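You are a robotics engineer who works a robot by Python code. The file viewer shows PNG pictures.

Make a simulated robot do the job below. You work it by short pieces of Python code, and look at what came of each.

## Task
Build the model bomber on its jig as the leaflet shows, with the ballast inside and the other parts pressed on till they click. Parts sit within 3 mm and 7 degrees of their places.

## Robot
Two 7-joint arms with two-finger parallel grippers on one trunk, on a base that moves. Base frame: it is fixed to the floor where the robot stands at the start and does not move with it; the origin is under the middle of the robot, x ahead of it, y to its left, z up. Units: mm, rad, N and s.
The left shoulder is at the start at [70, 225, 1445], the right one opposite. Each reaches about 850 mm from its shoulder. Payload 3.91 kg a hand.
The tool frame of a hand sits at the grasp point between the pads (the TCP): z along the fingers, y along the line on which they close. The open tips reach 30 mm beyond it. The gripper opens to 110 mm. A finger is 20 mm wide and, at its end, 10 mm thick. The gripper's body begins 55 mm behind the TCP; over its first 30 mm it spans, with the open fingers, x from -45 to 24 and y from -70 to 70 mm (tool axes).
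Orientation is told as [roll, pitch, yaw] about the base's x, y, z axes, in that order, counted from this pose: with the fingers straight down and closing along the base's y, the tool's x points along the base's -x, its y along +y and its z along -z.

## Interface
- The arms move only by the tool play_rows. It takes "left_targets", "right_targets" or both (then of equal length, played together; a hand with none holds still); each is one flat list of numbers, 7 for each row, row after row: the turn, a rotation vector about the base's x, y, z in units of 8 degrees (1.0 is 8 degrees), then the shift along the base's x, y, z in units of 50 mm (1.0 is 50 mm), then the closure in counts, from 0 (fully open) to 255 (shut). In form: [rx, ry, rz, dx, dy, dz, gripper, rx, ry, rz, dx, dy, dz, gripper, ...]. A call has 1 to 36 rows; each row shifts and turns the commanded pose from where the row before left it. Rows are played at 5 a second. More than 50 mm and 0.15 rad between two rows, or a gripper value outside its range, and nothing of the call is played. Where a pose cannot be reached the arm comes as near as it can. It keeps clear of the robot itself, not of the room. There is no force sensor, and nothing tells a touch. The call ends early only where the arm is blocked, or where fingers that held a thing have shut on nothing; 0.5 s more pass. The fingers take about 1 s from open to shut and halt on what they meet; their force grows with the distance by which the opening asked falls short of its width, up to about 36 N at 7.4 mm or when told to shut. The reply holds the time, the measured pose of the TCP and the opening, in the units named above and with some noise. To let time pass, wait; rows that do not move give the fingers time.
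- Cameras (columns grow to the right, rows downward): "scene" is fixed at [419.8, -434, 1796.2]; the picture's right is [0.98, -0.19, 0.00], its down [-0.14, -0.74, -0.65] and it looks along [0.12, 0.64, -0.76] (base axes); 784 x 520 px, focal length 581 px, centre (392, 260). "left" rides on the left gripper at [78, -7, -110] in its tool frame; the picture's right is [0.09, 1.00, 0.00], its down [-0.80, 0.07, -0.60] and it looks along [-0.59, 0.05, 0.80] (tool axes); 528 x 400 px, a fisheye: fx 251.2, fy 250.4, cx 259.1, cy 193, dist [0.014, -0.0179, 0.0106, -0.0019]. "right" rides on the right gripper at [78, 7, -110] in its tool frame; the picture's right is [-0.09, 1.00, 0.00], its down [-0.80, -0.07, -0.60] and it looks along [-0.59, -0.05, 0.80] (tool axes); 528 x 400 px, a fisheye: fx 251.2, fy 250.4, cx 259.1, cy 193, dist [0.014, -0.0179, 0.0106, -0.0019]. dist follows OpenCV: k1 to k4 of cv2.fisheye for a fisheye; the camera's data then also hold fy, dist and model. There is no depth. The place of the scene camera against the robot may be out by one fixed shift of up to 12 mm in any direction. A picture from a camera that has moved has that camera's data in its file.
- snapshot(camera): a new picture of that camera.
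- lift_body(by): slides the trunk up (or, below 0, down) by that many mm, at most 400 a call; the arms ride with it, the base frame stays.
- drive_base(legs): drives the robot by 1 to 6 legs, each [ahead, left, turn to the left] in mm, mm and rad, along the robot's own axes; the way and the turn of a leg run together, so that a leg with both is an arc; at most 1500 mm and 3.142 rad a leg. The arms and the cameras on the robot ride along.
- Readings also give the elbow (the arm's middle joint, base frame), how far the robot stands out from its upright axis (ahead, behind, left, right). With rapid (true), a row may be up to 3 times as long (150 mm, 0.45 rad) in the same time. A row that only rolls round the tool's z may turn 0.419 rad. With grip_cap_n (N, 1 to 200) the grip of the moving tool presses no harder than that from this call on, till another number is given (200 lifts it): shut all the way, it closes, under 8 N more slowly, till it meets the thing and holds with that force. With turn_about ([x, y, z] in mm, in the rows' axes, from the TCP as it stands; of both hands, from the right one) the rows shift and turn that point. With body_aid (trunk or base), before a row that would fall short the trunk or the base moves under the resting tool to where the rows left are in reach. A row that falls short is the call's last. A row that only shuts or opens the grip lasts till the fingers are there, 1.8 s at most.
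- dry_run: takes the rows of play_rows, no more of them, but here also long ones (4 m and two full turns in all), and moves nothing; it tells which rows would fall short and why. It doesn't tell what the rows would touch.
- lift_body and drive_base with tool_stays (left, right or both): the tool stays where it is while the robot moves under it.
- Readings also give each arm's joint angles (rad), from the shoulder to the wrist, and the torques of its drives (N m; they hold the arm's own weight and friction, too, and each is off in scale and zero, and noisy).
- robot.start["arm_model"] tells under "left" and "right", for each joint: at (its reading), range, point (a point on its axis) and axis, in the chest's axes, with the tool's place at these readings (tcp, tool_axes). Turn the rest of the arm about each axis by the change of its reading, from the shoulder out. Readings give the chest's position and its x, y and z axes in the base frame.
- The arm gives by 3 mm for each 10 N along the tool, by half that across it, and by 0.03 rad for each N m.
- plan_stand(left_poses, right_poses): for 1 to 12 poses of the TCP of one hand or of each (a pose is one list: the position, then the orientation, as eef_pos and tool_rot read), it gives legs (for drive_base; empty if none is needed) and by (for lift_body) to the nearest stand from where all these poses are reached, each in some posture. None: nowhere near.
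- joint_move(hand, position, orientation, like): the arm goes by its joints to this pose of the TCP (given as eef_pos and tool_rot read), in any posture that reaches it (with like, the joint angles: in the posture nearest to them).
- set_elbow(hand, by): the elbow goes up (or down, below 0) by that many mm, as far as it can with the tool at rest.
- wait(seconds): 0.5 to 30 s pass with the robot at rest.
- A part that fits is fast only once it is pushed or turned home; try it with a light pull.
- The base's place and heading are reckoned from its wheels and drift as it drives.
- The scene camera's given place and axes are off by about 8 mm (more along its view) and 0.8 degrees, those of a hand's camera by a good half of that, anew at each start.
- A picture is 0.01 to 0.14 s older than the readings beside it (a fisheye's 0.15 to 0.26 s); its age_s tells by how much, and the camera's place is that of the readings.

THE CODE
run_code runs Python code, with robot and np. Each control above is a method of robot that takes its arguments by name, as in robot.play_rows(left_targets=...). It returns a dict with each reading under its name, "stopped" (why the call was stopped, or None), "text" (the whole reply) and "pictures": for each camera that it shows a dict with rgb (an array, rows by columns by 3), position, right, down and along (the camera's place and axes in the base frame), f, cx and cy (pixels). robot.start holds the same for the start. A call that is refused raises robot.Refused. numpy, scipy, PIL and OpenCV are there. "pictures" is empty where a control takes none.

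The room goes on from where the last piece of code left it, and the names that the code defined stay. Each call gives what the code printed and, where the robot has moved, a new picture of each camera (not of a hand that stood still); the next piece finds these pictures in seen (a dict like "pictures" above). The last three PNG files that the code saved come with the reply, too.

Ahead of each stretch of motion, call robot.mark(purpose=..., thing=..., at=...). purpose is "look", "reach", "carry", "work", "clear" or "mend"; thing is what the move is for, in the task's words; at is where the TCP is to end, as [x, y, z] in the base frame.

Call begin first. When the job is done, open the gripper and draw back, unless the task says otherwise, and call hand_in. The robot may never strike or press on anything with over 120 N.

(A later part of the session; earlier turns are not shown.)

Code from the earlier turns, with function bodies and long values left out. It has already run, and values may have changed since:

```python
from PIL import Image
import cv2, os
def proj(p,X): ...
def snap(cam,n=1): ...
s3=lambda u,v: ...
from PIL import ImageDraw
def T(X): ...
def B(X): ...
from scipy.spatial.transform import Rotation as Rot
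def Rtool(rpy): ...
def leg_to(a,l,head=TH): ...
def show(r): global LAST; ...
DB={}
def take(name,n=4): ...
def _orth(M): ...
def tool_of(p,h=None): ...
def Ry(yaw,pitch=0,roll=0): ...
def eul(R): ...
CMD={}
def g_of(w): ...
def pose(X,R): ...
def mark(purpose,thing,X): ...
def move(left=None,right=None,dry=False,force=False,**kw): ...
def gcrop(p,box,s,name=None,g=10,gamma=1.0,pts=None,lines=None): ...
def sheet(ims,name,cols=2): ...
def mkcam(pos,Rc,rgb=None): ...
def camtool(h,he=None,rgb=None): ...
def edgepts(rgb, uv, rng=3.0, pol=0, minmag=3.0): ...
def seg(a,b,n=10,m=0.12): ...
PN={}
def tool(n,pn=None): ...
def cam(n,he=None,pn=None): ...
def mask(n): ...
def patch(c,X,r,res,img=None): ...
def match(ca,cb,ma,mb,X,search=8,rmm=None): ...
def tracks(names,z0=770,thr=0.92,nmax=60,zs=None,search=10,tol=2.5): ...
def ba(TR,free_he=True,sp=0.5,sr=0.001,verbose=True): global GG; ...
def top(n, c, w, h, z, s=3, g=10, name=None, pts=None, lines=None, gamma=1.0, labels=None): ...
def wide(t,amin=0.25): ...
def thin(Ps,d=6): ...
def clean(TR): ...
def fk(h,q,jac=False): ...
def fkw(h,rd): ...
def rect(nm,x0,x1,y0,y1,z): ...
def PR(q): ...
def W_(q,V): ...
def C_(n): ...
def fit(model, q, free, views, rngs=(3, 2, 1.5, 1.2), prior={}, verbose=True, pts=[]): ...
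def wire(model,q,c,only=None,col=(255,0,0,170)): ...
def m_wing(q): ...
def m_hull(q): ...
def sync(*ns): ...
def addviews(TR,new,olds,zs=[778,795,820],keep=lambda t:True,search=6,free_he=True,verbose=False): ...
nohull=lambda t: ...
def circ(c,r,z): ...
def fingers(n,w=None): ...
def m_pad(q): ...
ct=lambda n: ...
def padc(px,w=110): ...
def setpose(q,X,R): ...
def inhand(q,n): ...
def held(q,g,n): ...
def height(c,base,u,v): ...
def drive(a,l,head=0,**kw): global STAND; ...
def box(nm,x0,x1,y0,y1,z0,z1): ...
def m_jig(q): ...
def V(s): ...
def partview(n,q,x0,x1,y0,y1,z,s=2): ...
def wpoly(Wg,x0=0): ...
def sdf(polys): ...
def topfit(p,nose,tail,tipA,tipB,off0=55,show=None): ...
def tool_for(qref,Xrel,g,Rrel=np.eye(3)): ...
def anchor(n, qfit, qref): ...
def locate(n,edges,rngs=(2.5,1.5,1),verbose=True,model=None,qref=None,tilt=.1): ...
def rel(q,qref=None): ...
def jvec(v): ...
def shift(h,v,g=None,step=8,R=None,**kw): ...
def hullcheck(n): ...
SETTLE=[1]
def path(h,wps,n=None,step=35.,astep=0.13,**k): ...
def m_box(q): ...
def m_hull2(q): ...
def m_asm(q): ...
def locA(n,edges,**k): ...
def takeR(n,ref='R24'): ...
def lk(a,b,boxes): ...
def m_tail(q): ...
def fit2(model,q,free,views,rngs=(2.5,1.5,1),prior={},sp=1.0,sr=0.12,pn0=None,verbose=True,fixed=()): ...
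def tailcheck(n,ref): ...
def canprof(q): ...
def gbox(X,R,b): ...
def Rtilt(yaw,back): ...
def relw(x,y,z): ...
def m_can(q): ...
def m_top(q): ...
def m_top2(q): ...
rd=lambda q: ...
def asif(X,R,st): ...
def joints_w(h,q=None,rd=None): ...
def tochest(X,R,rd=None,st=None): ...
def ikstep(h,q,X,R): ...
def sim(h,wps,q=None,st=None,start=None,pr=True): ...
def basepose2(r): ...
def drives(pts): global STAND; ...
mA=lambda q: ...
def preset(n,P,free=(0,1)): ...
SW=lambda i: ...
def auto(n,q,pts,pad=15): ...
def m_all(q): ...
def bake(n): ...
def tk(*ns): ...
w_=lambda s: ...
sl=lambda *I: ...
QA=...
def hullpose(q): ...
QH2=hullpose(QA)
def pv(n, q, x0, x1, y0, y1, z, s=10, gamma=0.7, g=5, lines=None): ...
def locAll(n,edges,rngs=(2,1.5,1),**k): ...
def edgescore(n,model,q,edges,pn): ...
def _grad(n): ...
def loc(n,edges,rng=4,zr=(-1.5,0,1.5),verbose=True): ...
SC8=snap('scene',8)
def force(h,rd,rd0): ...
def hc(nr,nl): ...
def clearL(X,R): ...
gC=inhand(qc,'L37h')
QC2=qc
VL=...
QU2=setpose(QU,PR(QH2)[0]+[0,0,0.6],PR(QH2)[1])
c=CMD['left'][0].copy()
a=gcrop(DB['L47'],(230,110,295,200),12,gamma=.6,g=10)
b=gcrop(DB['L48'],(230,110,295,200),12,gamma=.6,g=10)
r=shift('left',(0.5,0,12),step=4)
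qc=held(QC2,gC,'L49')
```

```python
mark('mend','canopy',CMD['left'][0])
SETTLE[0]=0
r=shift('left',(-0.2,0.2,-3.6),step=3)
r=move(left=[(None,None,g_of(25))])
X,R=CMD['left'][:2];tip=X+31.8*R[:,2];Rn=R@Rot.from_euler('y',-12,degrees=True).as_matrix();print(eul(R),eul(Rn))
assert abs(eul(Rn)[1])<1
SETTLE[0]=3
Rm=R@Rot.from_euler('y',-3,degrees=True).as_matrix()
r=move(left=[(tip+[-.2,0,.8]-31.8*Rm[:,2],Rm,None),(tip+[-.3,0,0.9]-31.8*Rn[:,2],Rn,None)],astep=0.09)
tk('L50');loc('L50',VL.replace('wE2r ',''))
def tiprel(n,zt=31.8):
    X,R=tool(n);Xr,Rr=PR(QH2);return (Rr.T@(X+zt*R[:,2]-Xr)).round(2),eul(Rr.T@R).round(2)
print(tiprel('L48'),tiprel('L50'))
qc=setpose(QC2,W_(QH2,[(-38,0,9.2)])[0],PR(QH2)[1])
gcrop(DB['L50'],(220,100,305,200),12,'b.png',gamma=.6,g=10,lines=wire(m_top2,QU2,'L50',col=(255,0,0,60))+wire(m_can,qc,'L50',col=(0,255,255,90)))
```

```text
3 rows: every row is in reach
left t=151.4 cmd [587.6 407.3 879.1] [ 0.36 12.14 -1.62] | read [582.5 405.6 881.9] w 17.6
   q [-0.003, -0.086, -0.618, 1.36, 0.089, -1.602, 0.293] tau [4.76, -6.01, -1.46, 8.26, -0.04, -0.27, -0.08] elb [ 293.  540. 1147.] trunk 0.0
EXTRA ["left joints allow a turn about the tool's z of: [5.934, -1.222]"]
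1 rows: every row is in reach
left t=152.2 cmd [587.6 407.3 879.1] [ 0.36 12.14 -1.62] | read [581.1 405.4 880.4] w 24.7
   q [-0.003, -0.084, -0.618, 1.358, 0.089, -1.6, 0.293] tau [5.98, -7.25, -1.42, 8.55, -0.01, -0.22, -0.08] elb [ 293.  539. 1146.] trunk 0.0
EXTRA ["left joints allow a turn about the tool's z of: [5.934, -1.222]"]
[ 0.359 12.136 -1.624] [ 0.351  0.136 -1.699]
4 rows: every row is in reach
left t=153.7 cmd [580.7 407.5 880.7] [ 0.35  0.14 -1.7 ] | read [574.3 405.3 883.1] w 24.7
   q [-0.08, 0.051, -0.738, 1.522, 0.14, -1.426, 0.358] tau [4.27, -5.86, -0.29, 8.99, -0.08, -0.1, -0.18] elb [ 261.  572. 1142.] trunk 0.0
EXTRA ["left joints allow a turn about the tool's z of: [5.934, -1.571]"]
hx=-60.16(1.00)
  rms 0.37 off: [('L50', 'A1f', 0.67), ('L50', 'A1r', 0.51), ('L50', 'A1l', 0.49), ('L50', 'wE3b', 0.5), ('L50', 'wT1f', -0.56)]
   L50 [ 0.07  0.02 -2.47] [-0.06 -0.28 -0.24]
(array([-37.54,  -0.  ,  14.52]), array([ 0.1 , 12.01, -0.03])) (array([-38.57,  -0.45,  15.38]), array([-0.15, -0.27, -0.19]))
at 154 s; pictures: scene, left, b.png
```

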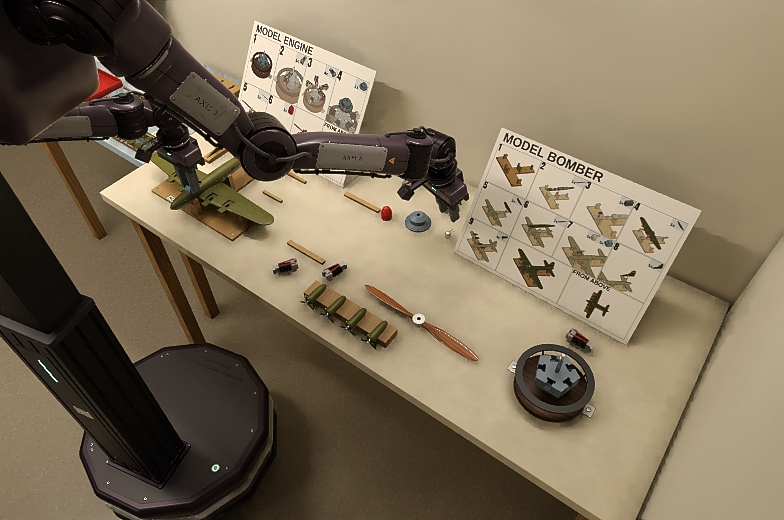

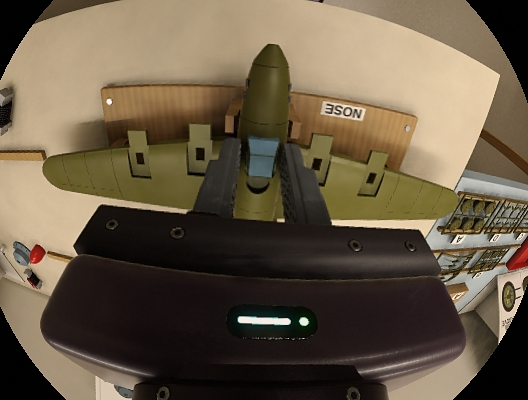

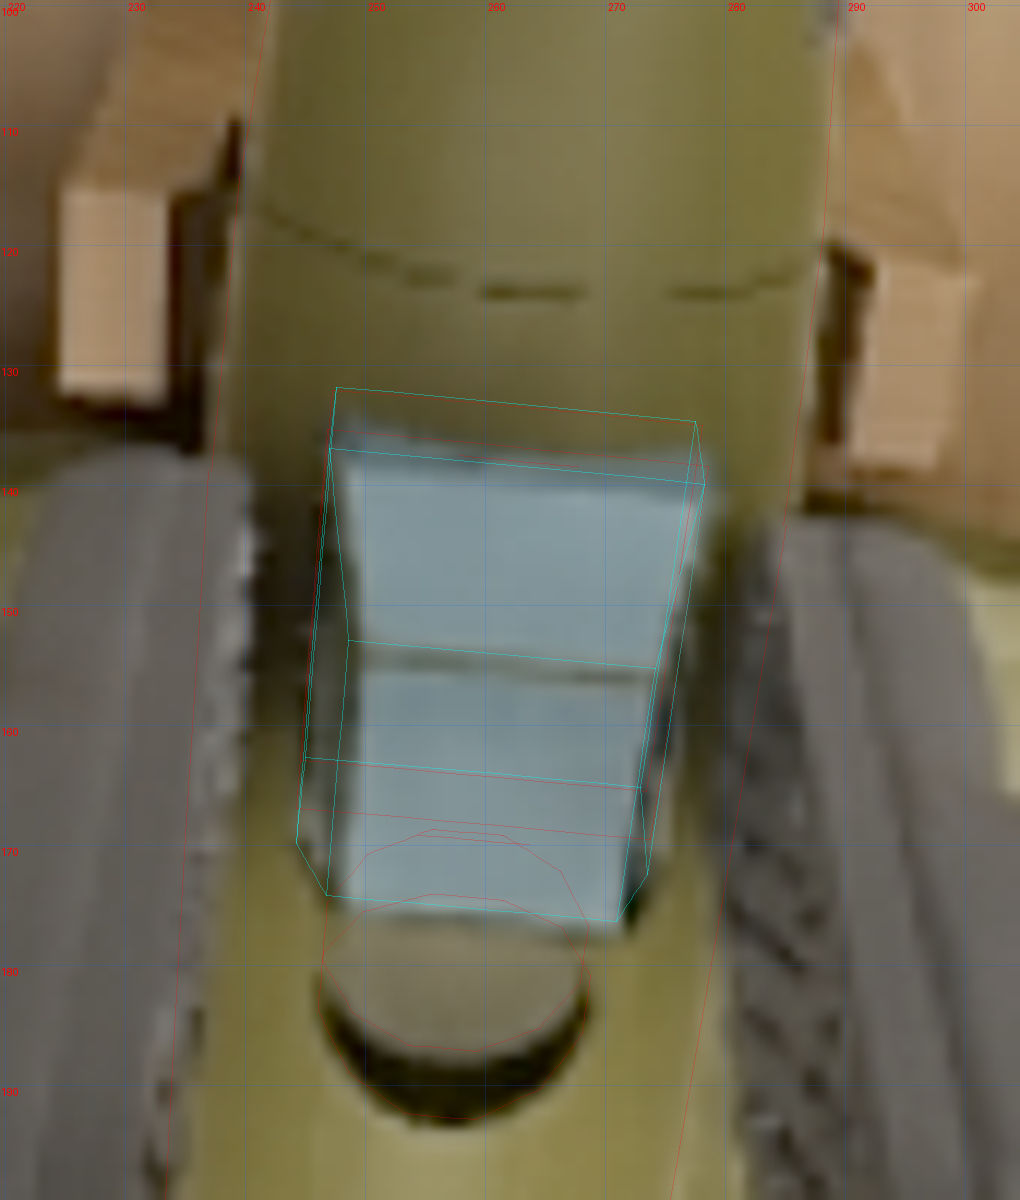

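```python
SETTLE[0]=0
r=move(left=[(None,None,255)])
tk('L51');loc('L51',VL,verbose=False);print(tiprel('L51'));lk('L50','L51',dict(can=(251,142,272,170),hole=(244,182,270,200)))
SETTLE[0]=2
r=shift('left',(0,0.2,9.5),step=4)
tk('L52');loc('L52',VL,verbose=False);print(tiprel('L52'));lk('L51','L52',dict(can=(251,142,272,170),hole=(244,182,270,200)))
a=gcrop(DB['L51'],(230,110,295,200),12,gamma=.6,g=10);b=gcrop(DB['L52'],(230,110,295,200),12,gamma=.6,g=10);sheet([a,b],'b.png')
```

```text
1 rows: every row is in reach
left t=154.5 cmd [580.7 407.5 880.7] [ 0.35  0.14 -1.7 ] | read [574.3 405.8 883. ] w 17.8
   q [-0.082, 0.052, -0.738, 1.524, 0.14, -1.426, 0.358] tau [3.9, -4.94, -0.96, 8.73, 0.0, -0.18, -0.13] elb [ 261.  572. 1142.] trunk 0.0
EXTRA ["left joints allow a turn about the tool's z of: [5.934, -1.571]"]
(array([-38.56,   0.22,  15.36]), array([-0.17, -0.24, -0.21]))
can [-1.38  0.39] | hole [-0.6 -0. ] | 
4 rows: every row is in reach
left t=155.8 cmd [580.7 407.7 890.2] [ 0.35  0.14 -1.7 ] | read [574.1 406.1 890.5] w 17.8
   q [-0.084, 0.059, -0.74, 1.555, 0.141, -1.454, 0.358] tau [4.73, -5.22, -0.71, 8.67, 0.02, -0.11, -0.09] elb [ 260.  572. 1145.] trunk 0.0
EXTRA ["left joints allow a turn about the tool's z of: [5.934, -1.745]"]
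(array([-38.79,   1.05,  24.27]), array([-0.14, -0.14, -0.2 ]))
can [ 0.03 -0.04] | hole [-0.39 -1.94] |
at 156 s; pictures: scene, left, b.png
```

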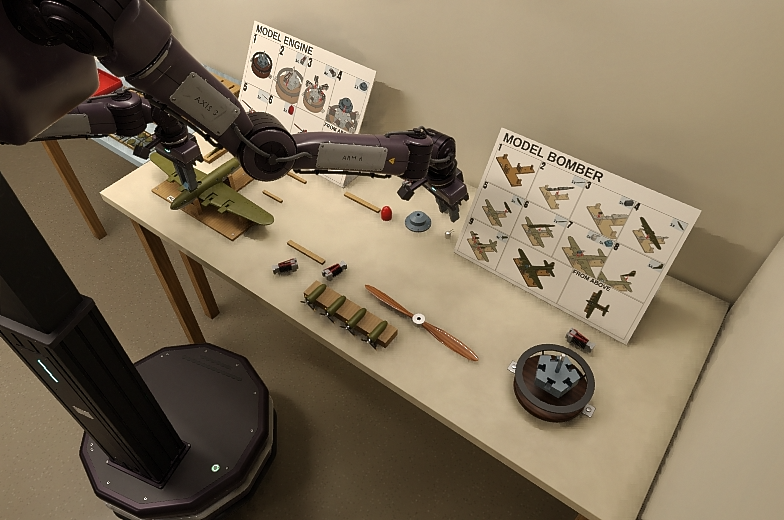

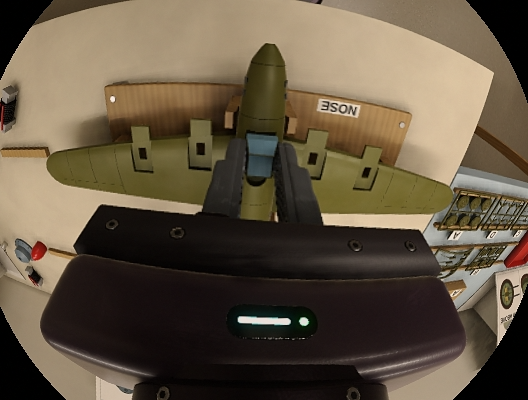

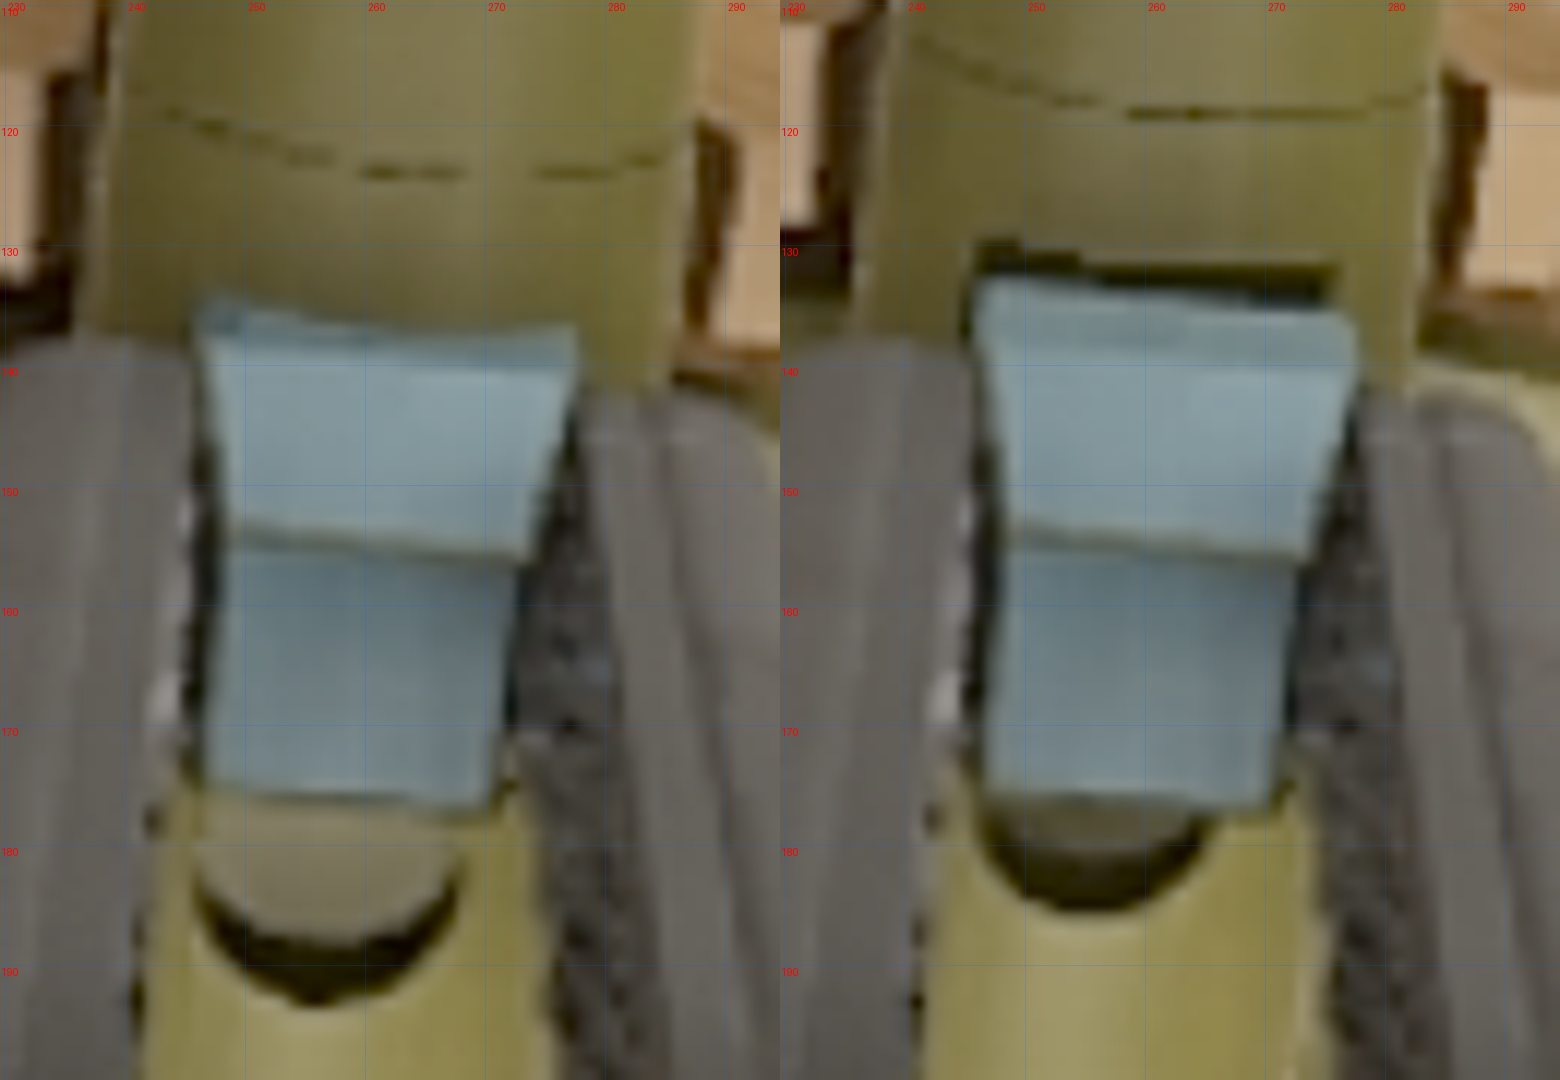

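```python
c=CMD['left'][0].copy();SETTLE[0]=2
r=move(left=[(c+jvec((0.3,-1.0,-1.2)),None,None),(c+jvec((0.3,-1.0,-11.5)),None,None)],step=2.5)
print('F',force('left',r,DB['L52']['read']))
tk('L53');loc('L53',VL,verbose=False);print(tiprel('L53'));lk('L51','L53',dict(can=(251,142,272,170),hole=(244,182,270,200),s0=(130,148,150,170),s3=(360,168,380,188)))
a=gcrop(DB['L51'],(230,110,295,200),12,gamma=.6,g=10);b=gcrop(DB['L53'],(230,110,295,200),12,gamma=.6,g=10);sheet([a,b],'b.png')
```

```text
6 rows: every row is in reach
left t=157.5 cmd [581.  406.7 878.7] [ 0.35  0.14 -1.7 ] | read [575.  405.6 880.9] w 17.8
   q [-0.08, 0.049, -0.735, 1.515, 0.138, -1.421, 0.356] tau [3.37, -4.46, 0.11, 7.75, -0.03, -0.36, -0.16] elb [ 261.  572. 1145.] trunk 0.0
EXTRA ["left joints allow a turn about the tool's z of: [5.934, -1.571]"]
F [-1.4  1.1 -1.4]
(array([-38.18,   0.41,  13.57]), array([-0.25, -0.06, -0.44]))
can [-0.01  0.03] | hole [-0.06  0.97] | s0 [-1.01  0.92] | s3 [1.12 0.45] |
at 158 s; pictures: scene, left, b.png
```

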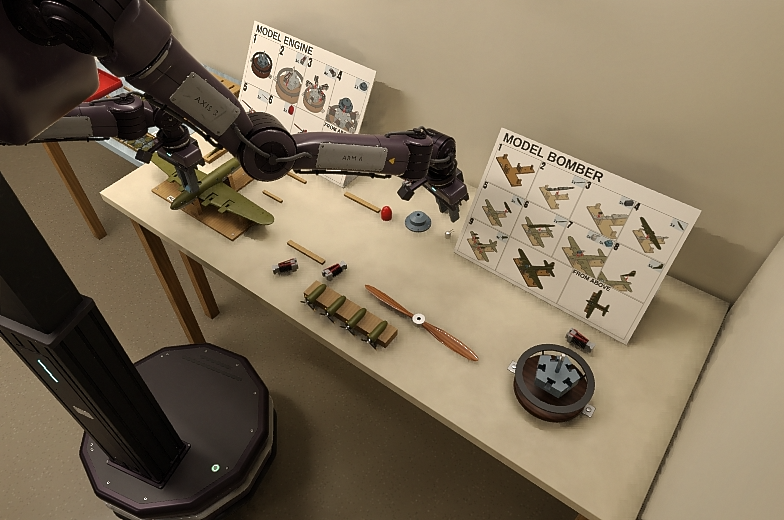

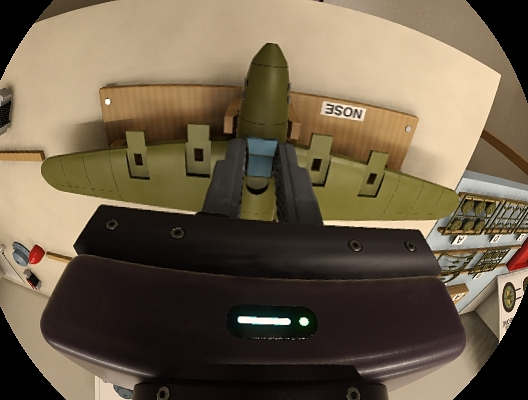

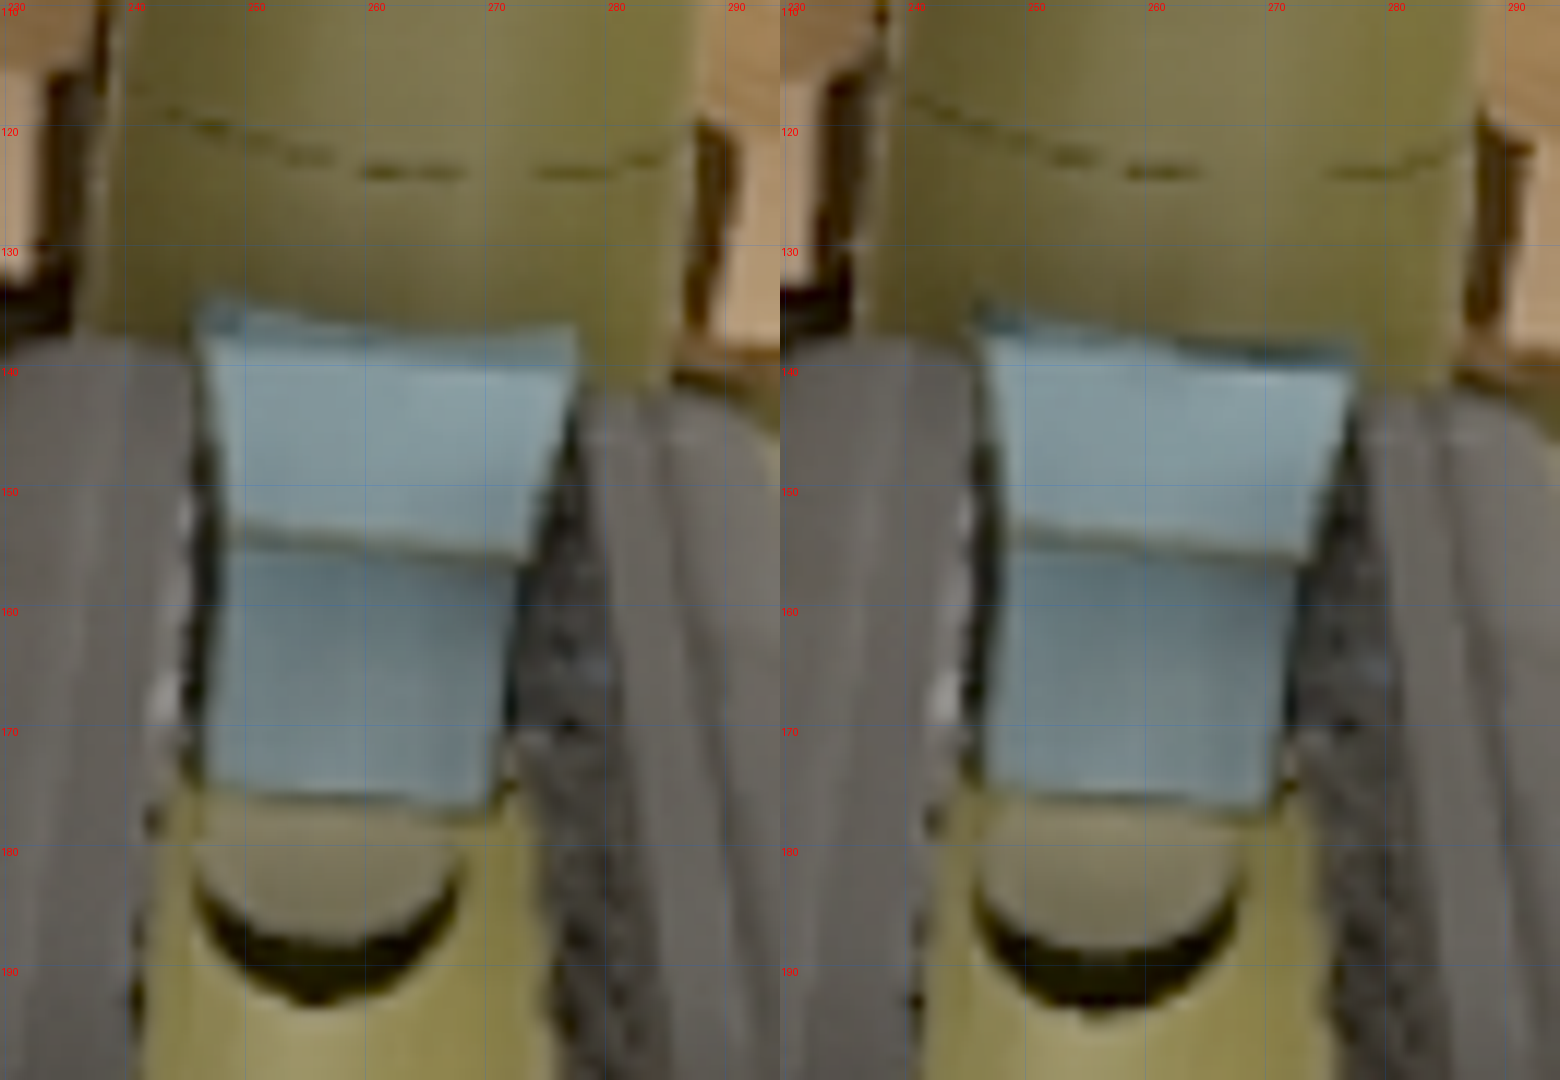

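```python
mark('work','canopy',CMD['left'][0])
SETTLE[0]=3
r=shift('left',(-0.5,0,-13),step=3.5)
print('F',force('left',r,DB['L52']['read']))
tk('L54');loc('L54',VL,verbose=False);print(tiprel('L54'));BX=dict(can=(251,142,272,170),hole=(244,182,270,200),s0=(130,148,150,170),s3=(360,168,380,188),nose=(254,38,290,66),pl=(96,84,118,112),pr=(398,112,420,138));lk('L53','L54',BX)
a=gcrop(DB['L53'],(230,110,295,200),12,gamma=.6,g=10);b=gcrop(DB['L54'],(230,110,295,200),12,gamma=.6,g=10);sheet([a,b],'b.png')
```

```text
5 rows: every row is in reach
left t=159.2 cmd [580.5 406.7 865.7] [ 0.35  0.14 -1.7 ] | read [575.1 405.1 880. ] w 17.8
   q [-0.072, 0.042, -0.735, 1.499, 0.138, -1.417, 0.356] tau [-0.51, -1.38, -1.36, 0.0, -0.19, 1.2, -0.09] elb [ 263.  570. 1145.] trunk 0.0
EXTRA ["left joints allow a turn about the tool's z of: [5.934, -1.222]"]
F [  5.6  -4.5 -29.9]
(array([-38.03,   0.29,  12.91]), array([-0.21, -0.15, -0.41]))
can [0.01 0.3 ] | hole [0.02 0.31] | s0 [-0.24  0.16] | s3 [0.4  0.21] | nose [ 0.16 -0.1 ] | pl [-0.4  -0.31] | pr [0.53 0.05] |
at 159 s; pictures: scene, b.png
```

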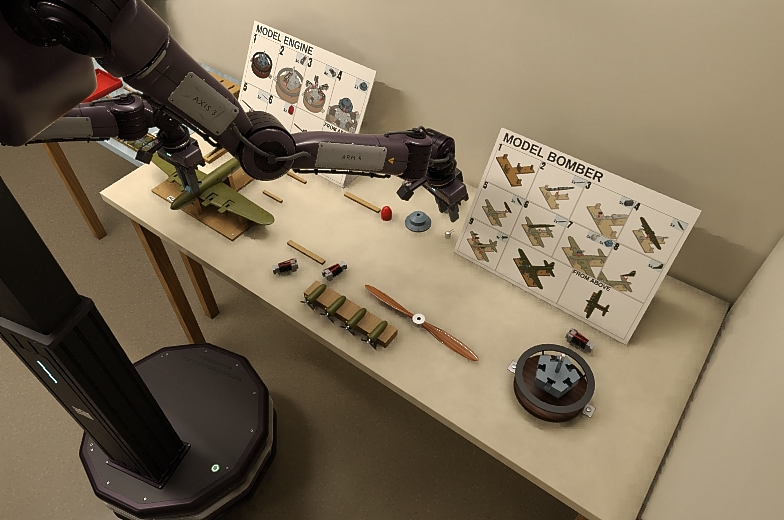

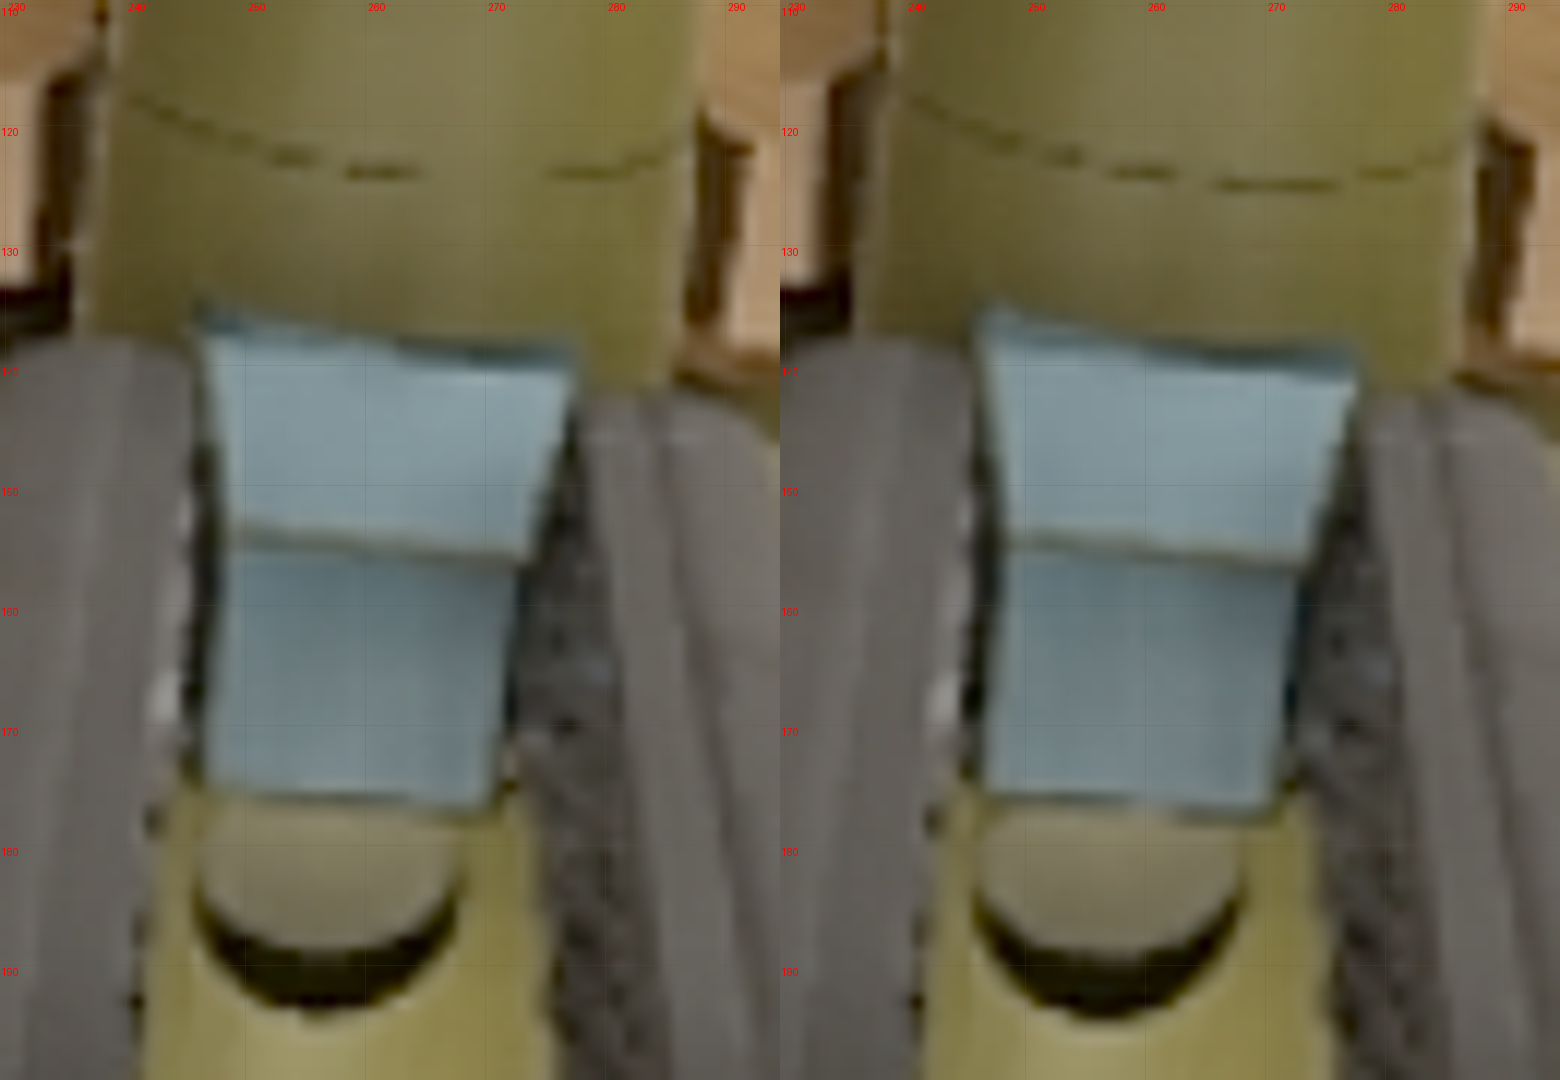

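```python
r=shift('left',(0.5,0,16),step=5)
print('F',force('left',r,DB['L52']['read']))
tk('L55');loc('L55',sl(0,1,2,3)+' wT0f wT1f wT2f wT3f',verbose=False);print(tiprel('L55'));lk('L54','L55',BX)
a=gcrop(DB['L54'],(230,110,295,200),12,gamma=.6,g=10);b=gcrop(DB['L55'],(230,110,295,200),12,gamma=.6,g=10);sheet([a,b],'b.png')
```

```text
5 rows: every row is in reach
left t=160.9 cmd [581.  406.7 881.7] [ 0.35  0.14 -1.7 ] | read [575.6 405.4 884.3] w 17.8
   q [-0.08, 0.052, -0.742, 1.525, 0.143, -1.429, 0.36] tau [3.39, -5.58, -1.48, 8.6, -0.23, -0.68, -0.16] elb [ 260.  574. 1143.] trunk 0.0
EXTRA ["left joints allow a turn about the tool's z of: [5.934, -1.571]"]
F [-3.1 -0.7  1.7]
(array([-37.87,  -0.13,  13.37]), array([ 0.08, -0.18, -0.28]))
can [ 0.02 -0.02] | hole [-0.   -0.29] | s0 [ 0.44 -0.4 ] | s3 [ 0.12 -0.46] | nose [-0.15 -0.15] | pl [ 2.29 -1.01] | pr [-1.31 -1.16] |
at 161 s; pictures: scene, left, b.png
```

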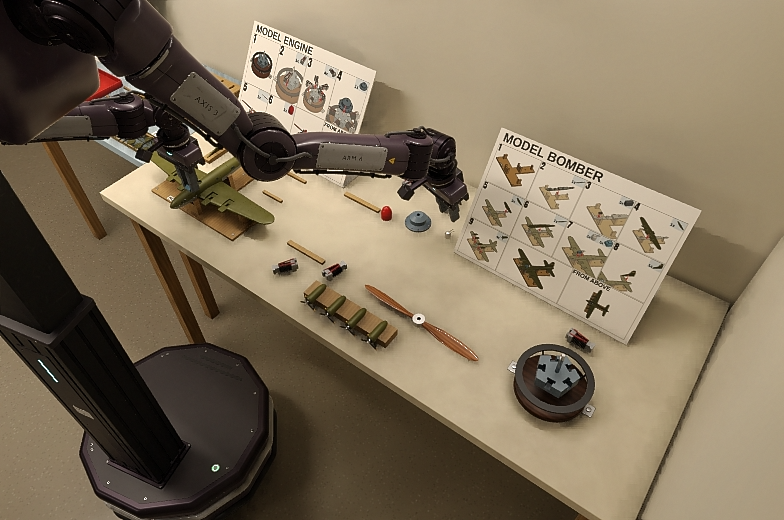

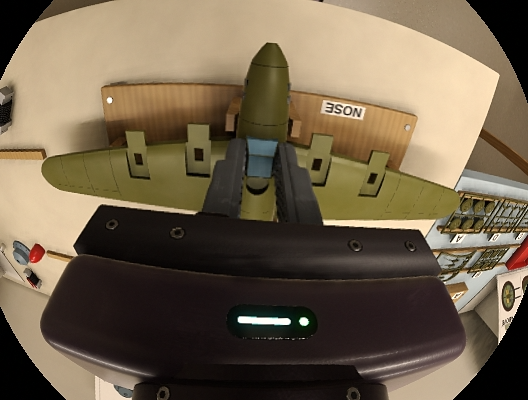

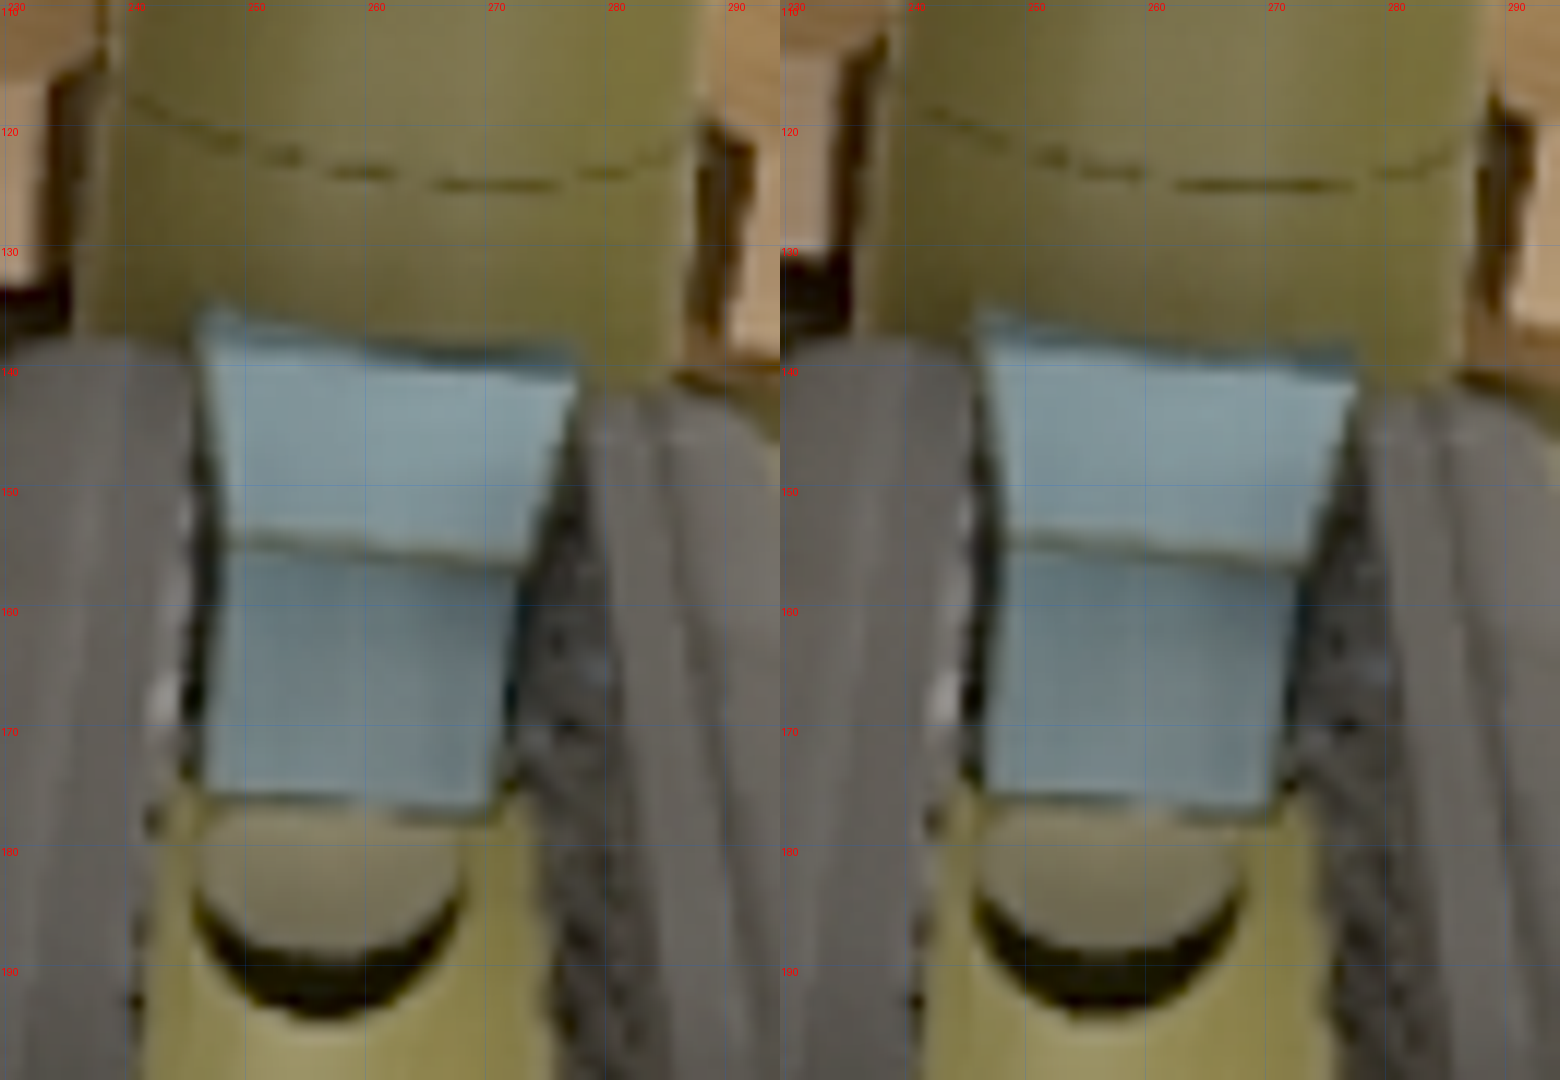

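```python
mark('mend','lower hull',CMD['left'][0]+[0,0,8])
SCa=snap('scene',8)
r=shift('left',(0.6,0,7),step=3)
print('F',force('left',r,DB['L52']['read']))
tk('L56');lk('L54','L56',BX)
def modelpose(n,edges,init={},free='hx hy hz hroll hpitch hyaw'):
    loc(n,'A1f:0,.35 A1f:.65,1 A1r:0,.35 A1l:0,.35',verbose=False)
    q=dict(QA);q.update(init);return fit2(m_all,q,free,[(n,edges)],rngs=(2,1.5,1),sp=1.5,sr=.13)
loc('L56',sl(0,1,2,3)+' wT0f wT1f wT2f wT3f',rng=3,zr=np.arange(-12,-5,1.),verbose=False);print(tiprel('L56'),PN['L56'][:3])
SCb=snap('scene',8);DB['Sa']=SCa;DB['Sb']=SCb;DB['S8']=SC8
SB_=dict(tail=(264,150,284,168),wtip=(255,208,280,228),nose=(166,196,184,212));lk('S8','Sa',SB_);lk('Sa','Sb',SB_)
a=gcrop(SCa,(160,125,290,245),6,gamma=.7);b=gcrop(SCb,(160,125,290,245),6,gamma=.7);sheet([a,b],'a.png')
```

```text
4 rows: every row is in reach
left t=162.4 cmd [581.6 406.7 888.7] [ 0.35  0.14 -1.7 ] | read [575.9 404.2 890.9] w 17.8
   q [-0.08, 0.052, -0.74, 1.543, 0.141, -1.45, 0.356] tau [5.15, -5.74, -0.68, 9.64, 0.04, 0.02, -0.09] elb [ 260.  574. 1143.] trunk 0.0
EXTRA ["left joints allow a turn about the tool's z of: [5.934, -1.745]"]
F [-0.3  0.   2.6]
can [ 0.01 -0.03] | hole [-0.02 -0.28] | s0 [ 0.26 -0.47] | s3 [-0.04 -0.19] | nose [ 0.03 -0.11] | pl [-0.07  0.05] | pr [ 0.89 -1.04] | 
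(array([-37.82,  -0.01,  13.49]), array([-0.01,  0.14, -0.21])) [-0.279  0.293 -9.643]
tail [-2.64 -0.46] | wtip [ 0.37 -0.69] | nose [-0.51 -0.63] | 
tail [-0.01 -0.26] | wtip [-0.75 -1.85] | nose [-1.31 -1.68] |
at 162 s; pictures: scene, left, a.png
```

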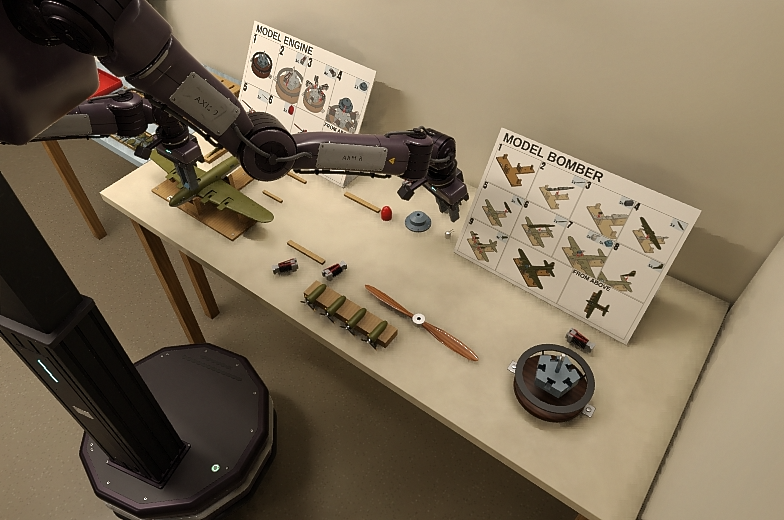

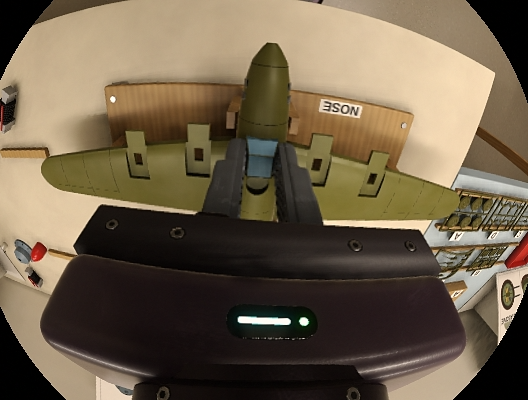

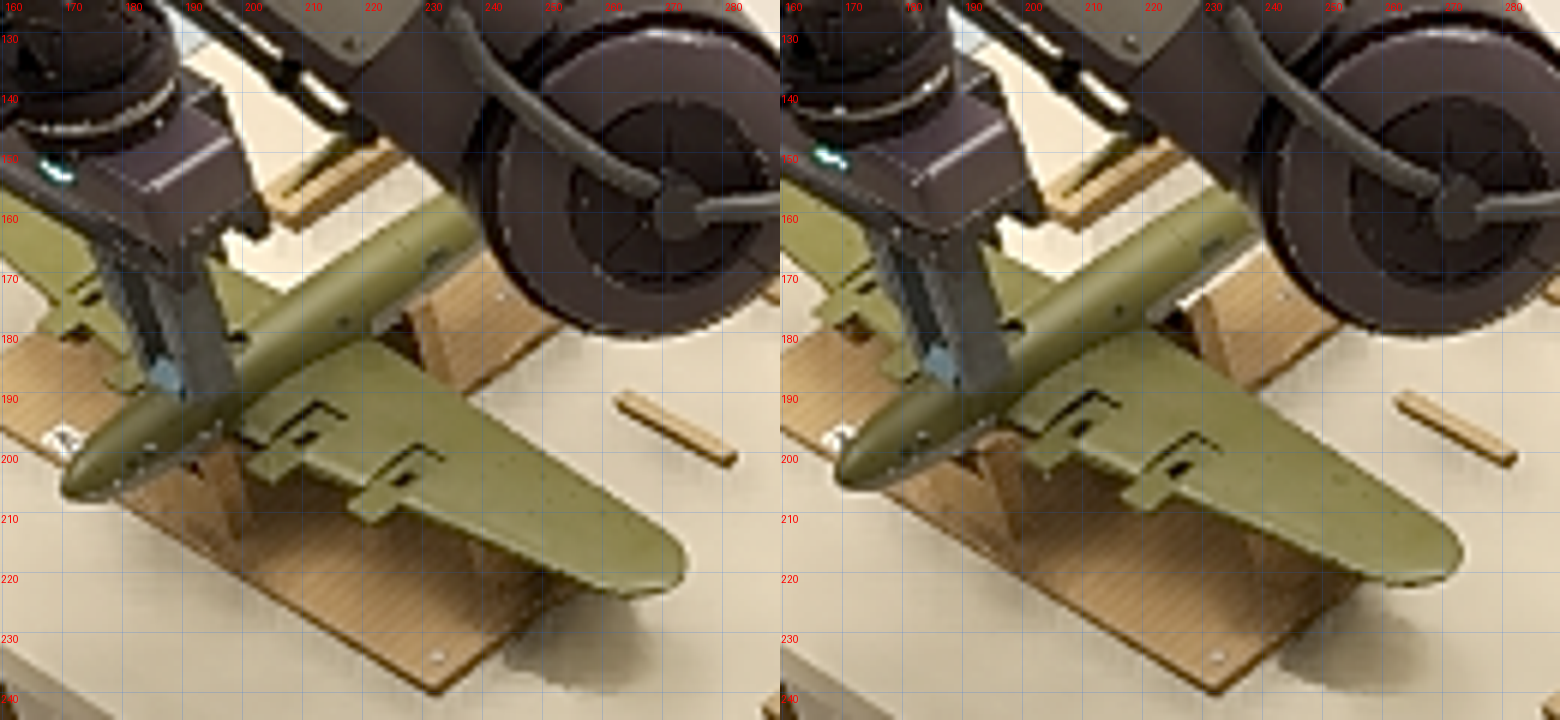

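```python
EP='A1f:0,.35 A1f:.65,1 A1r:0,.35 A1l:0,.35'
for n in('L53','L54','L55','L56'):
    s=PN[n].copy();loc(n,EP,verbose=False);print(n,'vs jig',tiprel(n));PN[n]=s
c=CMD['left'][0].copy();SETTLE[0]=2
r=move(left=[(c+jvec((0,0,3.8)),None,None)],step=4)
tk('L57');loc('L57',EP,verbose=False);print('vs jig',tiprel('L57'));lk('L56','L57',BX)
```

```text
L53 vs jig (array([-39.5 ,  -0.63,  13.37]), array([-0.15, -0.05, -0.03]))
L54 vs jig (array([-39.17,  -0.56,  12.55]), array([-0.17, -0.09,  0.02]))
L55 vs jig (array([-39.05,  -1.41,  16.07]), array([-0.02, -0.05,  0.12]))
L56 vs jig (array([-39.62,  -1.  ,  22.55]), array([-0.11,  0.27, -0.04]))
1 rows: every row is in reach
left t=163.2 cmd [581.6 406.7 892.5] [ 0.35  0.14 -1.7 ] | read [574.8 405.2 894.6] w 17.8
   q [-0.082, 0.058, -0.742, 1.56, 0.143, -1.463, 0.358] tau [4.54, -5.21, -0.71, 9.41, 0.06, -0.1, -0.08] elb [ 260.  573. 1146.] trunk 0.0
EXTRA ["left joints allow a turn about the tool's z of: [5.934, -1.745]"]
vs jig (array([-38.89,  -1.12,  25.92]), array([-0.09,  0.16, -0.01]))
can [-0.   -0.01] | hole [0.01 0.01] | s0 [-0.02  0.07] | s3 [ 0.03 -0.01] | nose [ 0.01 -0.01] | pl [ 1.64 -1.58] | pr [-1.28 -1.82] |
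at 163 s; pictures: scene, left
```

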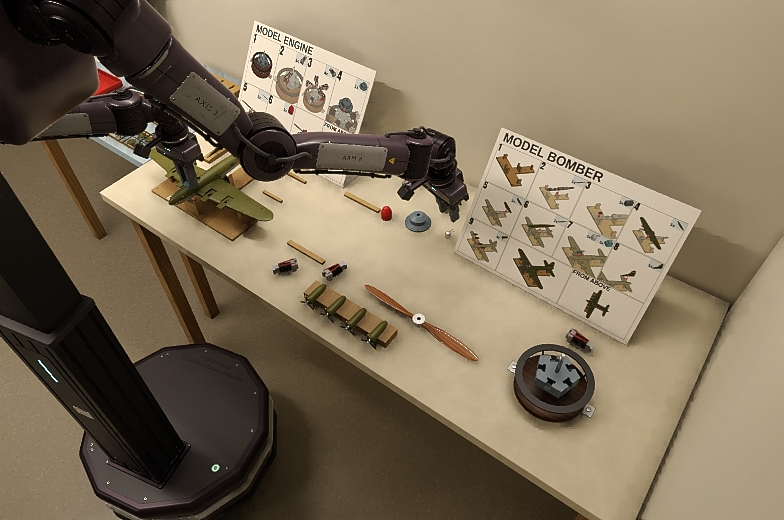

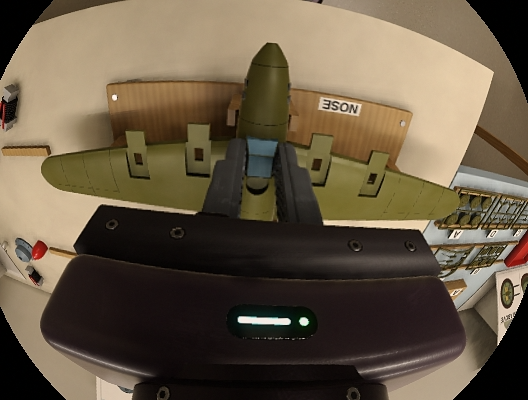

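```python
c=CMD['left'][0].copy()
r=move(left=[(c+jvec((0,0.4,-3)),None,None),(c+jvec((-0.5,0.5,-15)),None,None)],step=3)
print('F',force('left',r,DB['L52']['read']))
tk('L58');loc('L58',EP,verbose=False);print('vs jig',tiprel('L58'));lk('L54','L58',BX)
```

```text
7 rows: every row is in reach
left t=165.1 cmd [581.1 407.2 877.5] [ 0.35  0.14 -1.7 ] | read [575.3 405.8 880.3] w 17.8
   q [-0.08, 0.051, -0.738, 1.515, 0.14, -1.417, 0.356] tau [3.22, -4.42, -1.06, 7.94, -0.07, -0.51, -0.12] elb [ 260.  571. 1144.] trunk 0.0
EXTRA ["left joints allow a turn about the tool's z of: [5.934, -1.571]"]
F [-2.7  0.5 -0.3]
vs jig (array([-39.28,  -0.81,  12.8 ]), array([-0.08, -0.11,  0.01]))
can [0.02 0.02] | hole [ 0.01 -0.06] | s0 [ 0.07 -0.12] | s3 [0.03 0.01] | nose [-0.   -0.01] | pl [0.11 0.09] | pr [-0.07 -0.07] |
at 165 s; pictures: scene, left
```

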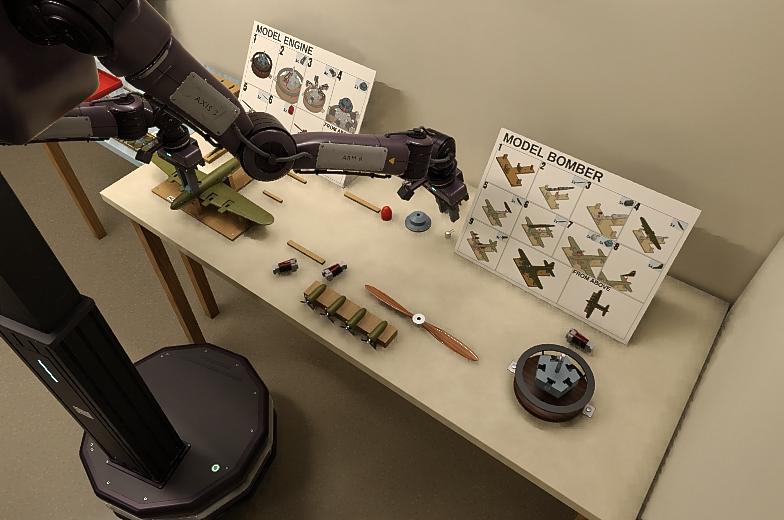

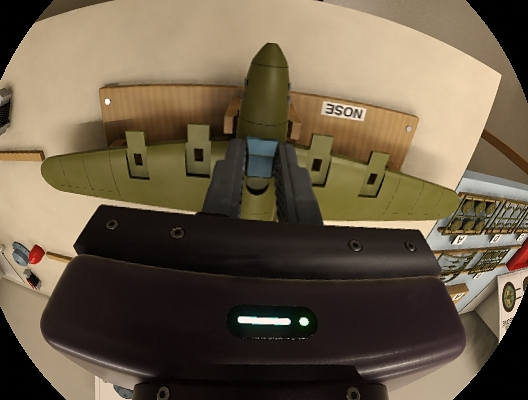

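```python
XF=np.array([790,530,810.])
for n in DB:
    try:
        c=cam(n);uv=proj(c,XF);d=np.linalg.norm(c['position']-XF)
        if 0<uv[0]<528 and 0<uv[1]<400 and d<600 and (uv[1]<215 or uv[0]<80 or uv[0]>440): print(n,uv.round(0),round(d),c['position'].round(0),end=' | ')
    except Exception as e: pass
def side(n,o,yaw,x0,x1,z0,z1,s=8,gamma=.7,g=10,lines=None):
    xs=np.arange(x0,x1,1/s);zs=np.arange(z1,z0,-1/s);XX,ZZ=np.meshgrid(xs,zs);c=cam(n) if isinstance(n,str) else n;u=np.array([np.cos(np.radians(yaw)),np.sin(np.radians(yaw))])
    uv=proj(c,np.stack([o[0]+XX*u[0],o[1]+XX*u[1],o[2]+ZZ],-1)).astype(np.float32)
    im=Image.fromarray(cv2.remap((255*(c['rgb']/255.)**gamma).astype(np.uint8),uv[...,0],uv[...,1],cv2.INTER_CUBIC));d=ImageDraw.Draw(im,'RGBA')
    for x in np.arange(np.ceil(x0/g)*g,x1,g): d.line([((x-x0)*s,0),((x-x0)*s,im.height)],fill=(0,80,255,60));d.text(((x-x0)*s+2,1),'%g'%x,fill=(255,0,0,255))
    for y in np.arange(np.ceil(z0/g)*g,z1,g): d.line([(0,(z1-y)*s),(im.width,(z1-y)*s)],fill=(0,80,255,60));d.text((1,(z1-y)*s+1),'%g'%y,fill=(255,0,0,255))
    for L in lines or []: d.line([((p[0]-x0)*s,(z1-p[1])*s) for p in L],fill=(255,0,0,150))
    return im
ims=[]
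for n in('L21','L18','R9','R31','R40','L15'):
    u,v=proj(cam(n),XF).astype(int);u=int(np.clip(u,70,458));v=int(np.clip(v,70,330));ims.append(gcrop(DB[n],(u-70,v-70,u+70,v+70),4,gamma=.7,g=20))
sheet(ims,'a.png',3)
gcrop(DB['R47'],(240,85,285,135),22,'b.png',gamma=1.0,g=5)
```

```text
R24 [456. 244.] 487 [ 481.  224. 1027.] | R25 [456. 244.] 487 [ 481.  224. 1027.] | R26 [456. 244.] 487 [ 481.  224. 1027.] | R27 [456. 244.] 487 [ 481.  224. 1027.] | R28 [456. 244.] 487 [ 481.  224. 1027.] | L15 [ 84. 180.] 268 [627. 405. 982.] | R29 [456. 244.] 487 [ 481.  224. 1027.] | L16 [ 74. 191.] 260 [623. 403. 964.] | R30 [456. 244.] 487 [ 481.  224. 1027.] | L17 [ 77. 189.] 260 [625. 405. 967.] | L21 [136. 174.] 174 [710. 615. 940.] | R31 [456. 243.] 487 [ 480.  224. 1028.] | L30 [434. 162.] 322 [ 595.  661. 1031.] | R32 [482. 234.] 551 [ 566.   81. 1036.] | R40 [494. 214.] 565 [ 609.   54. 1055.] |
at 165 s; pictures: a.png, b.png
```

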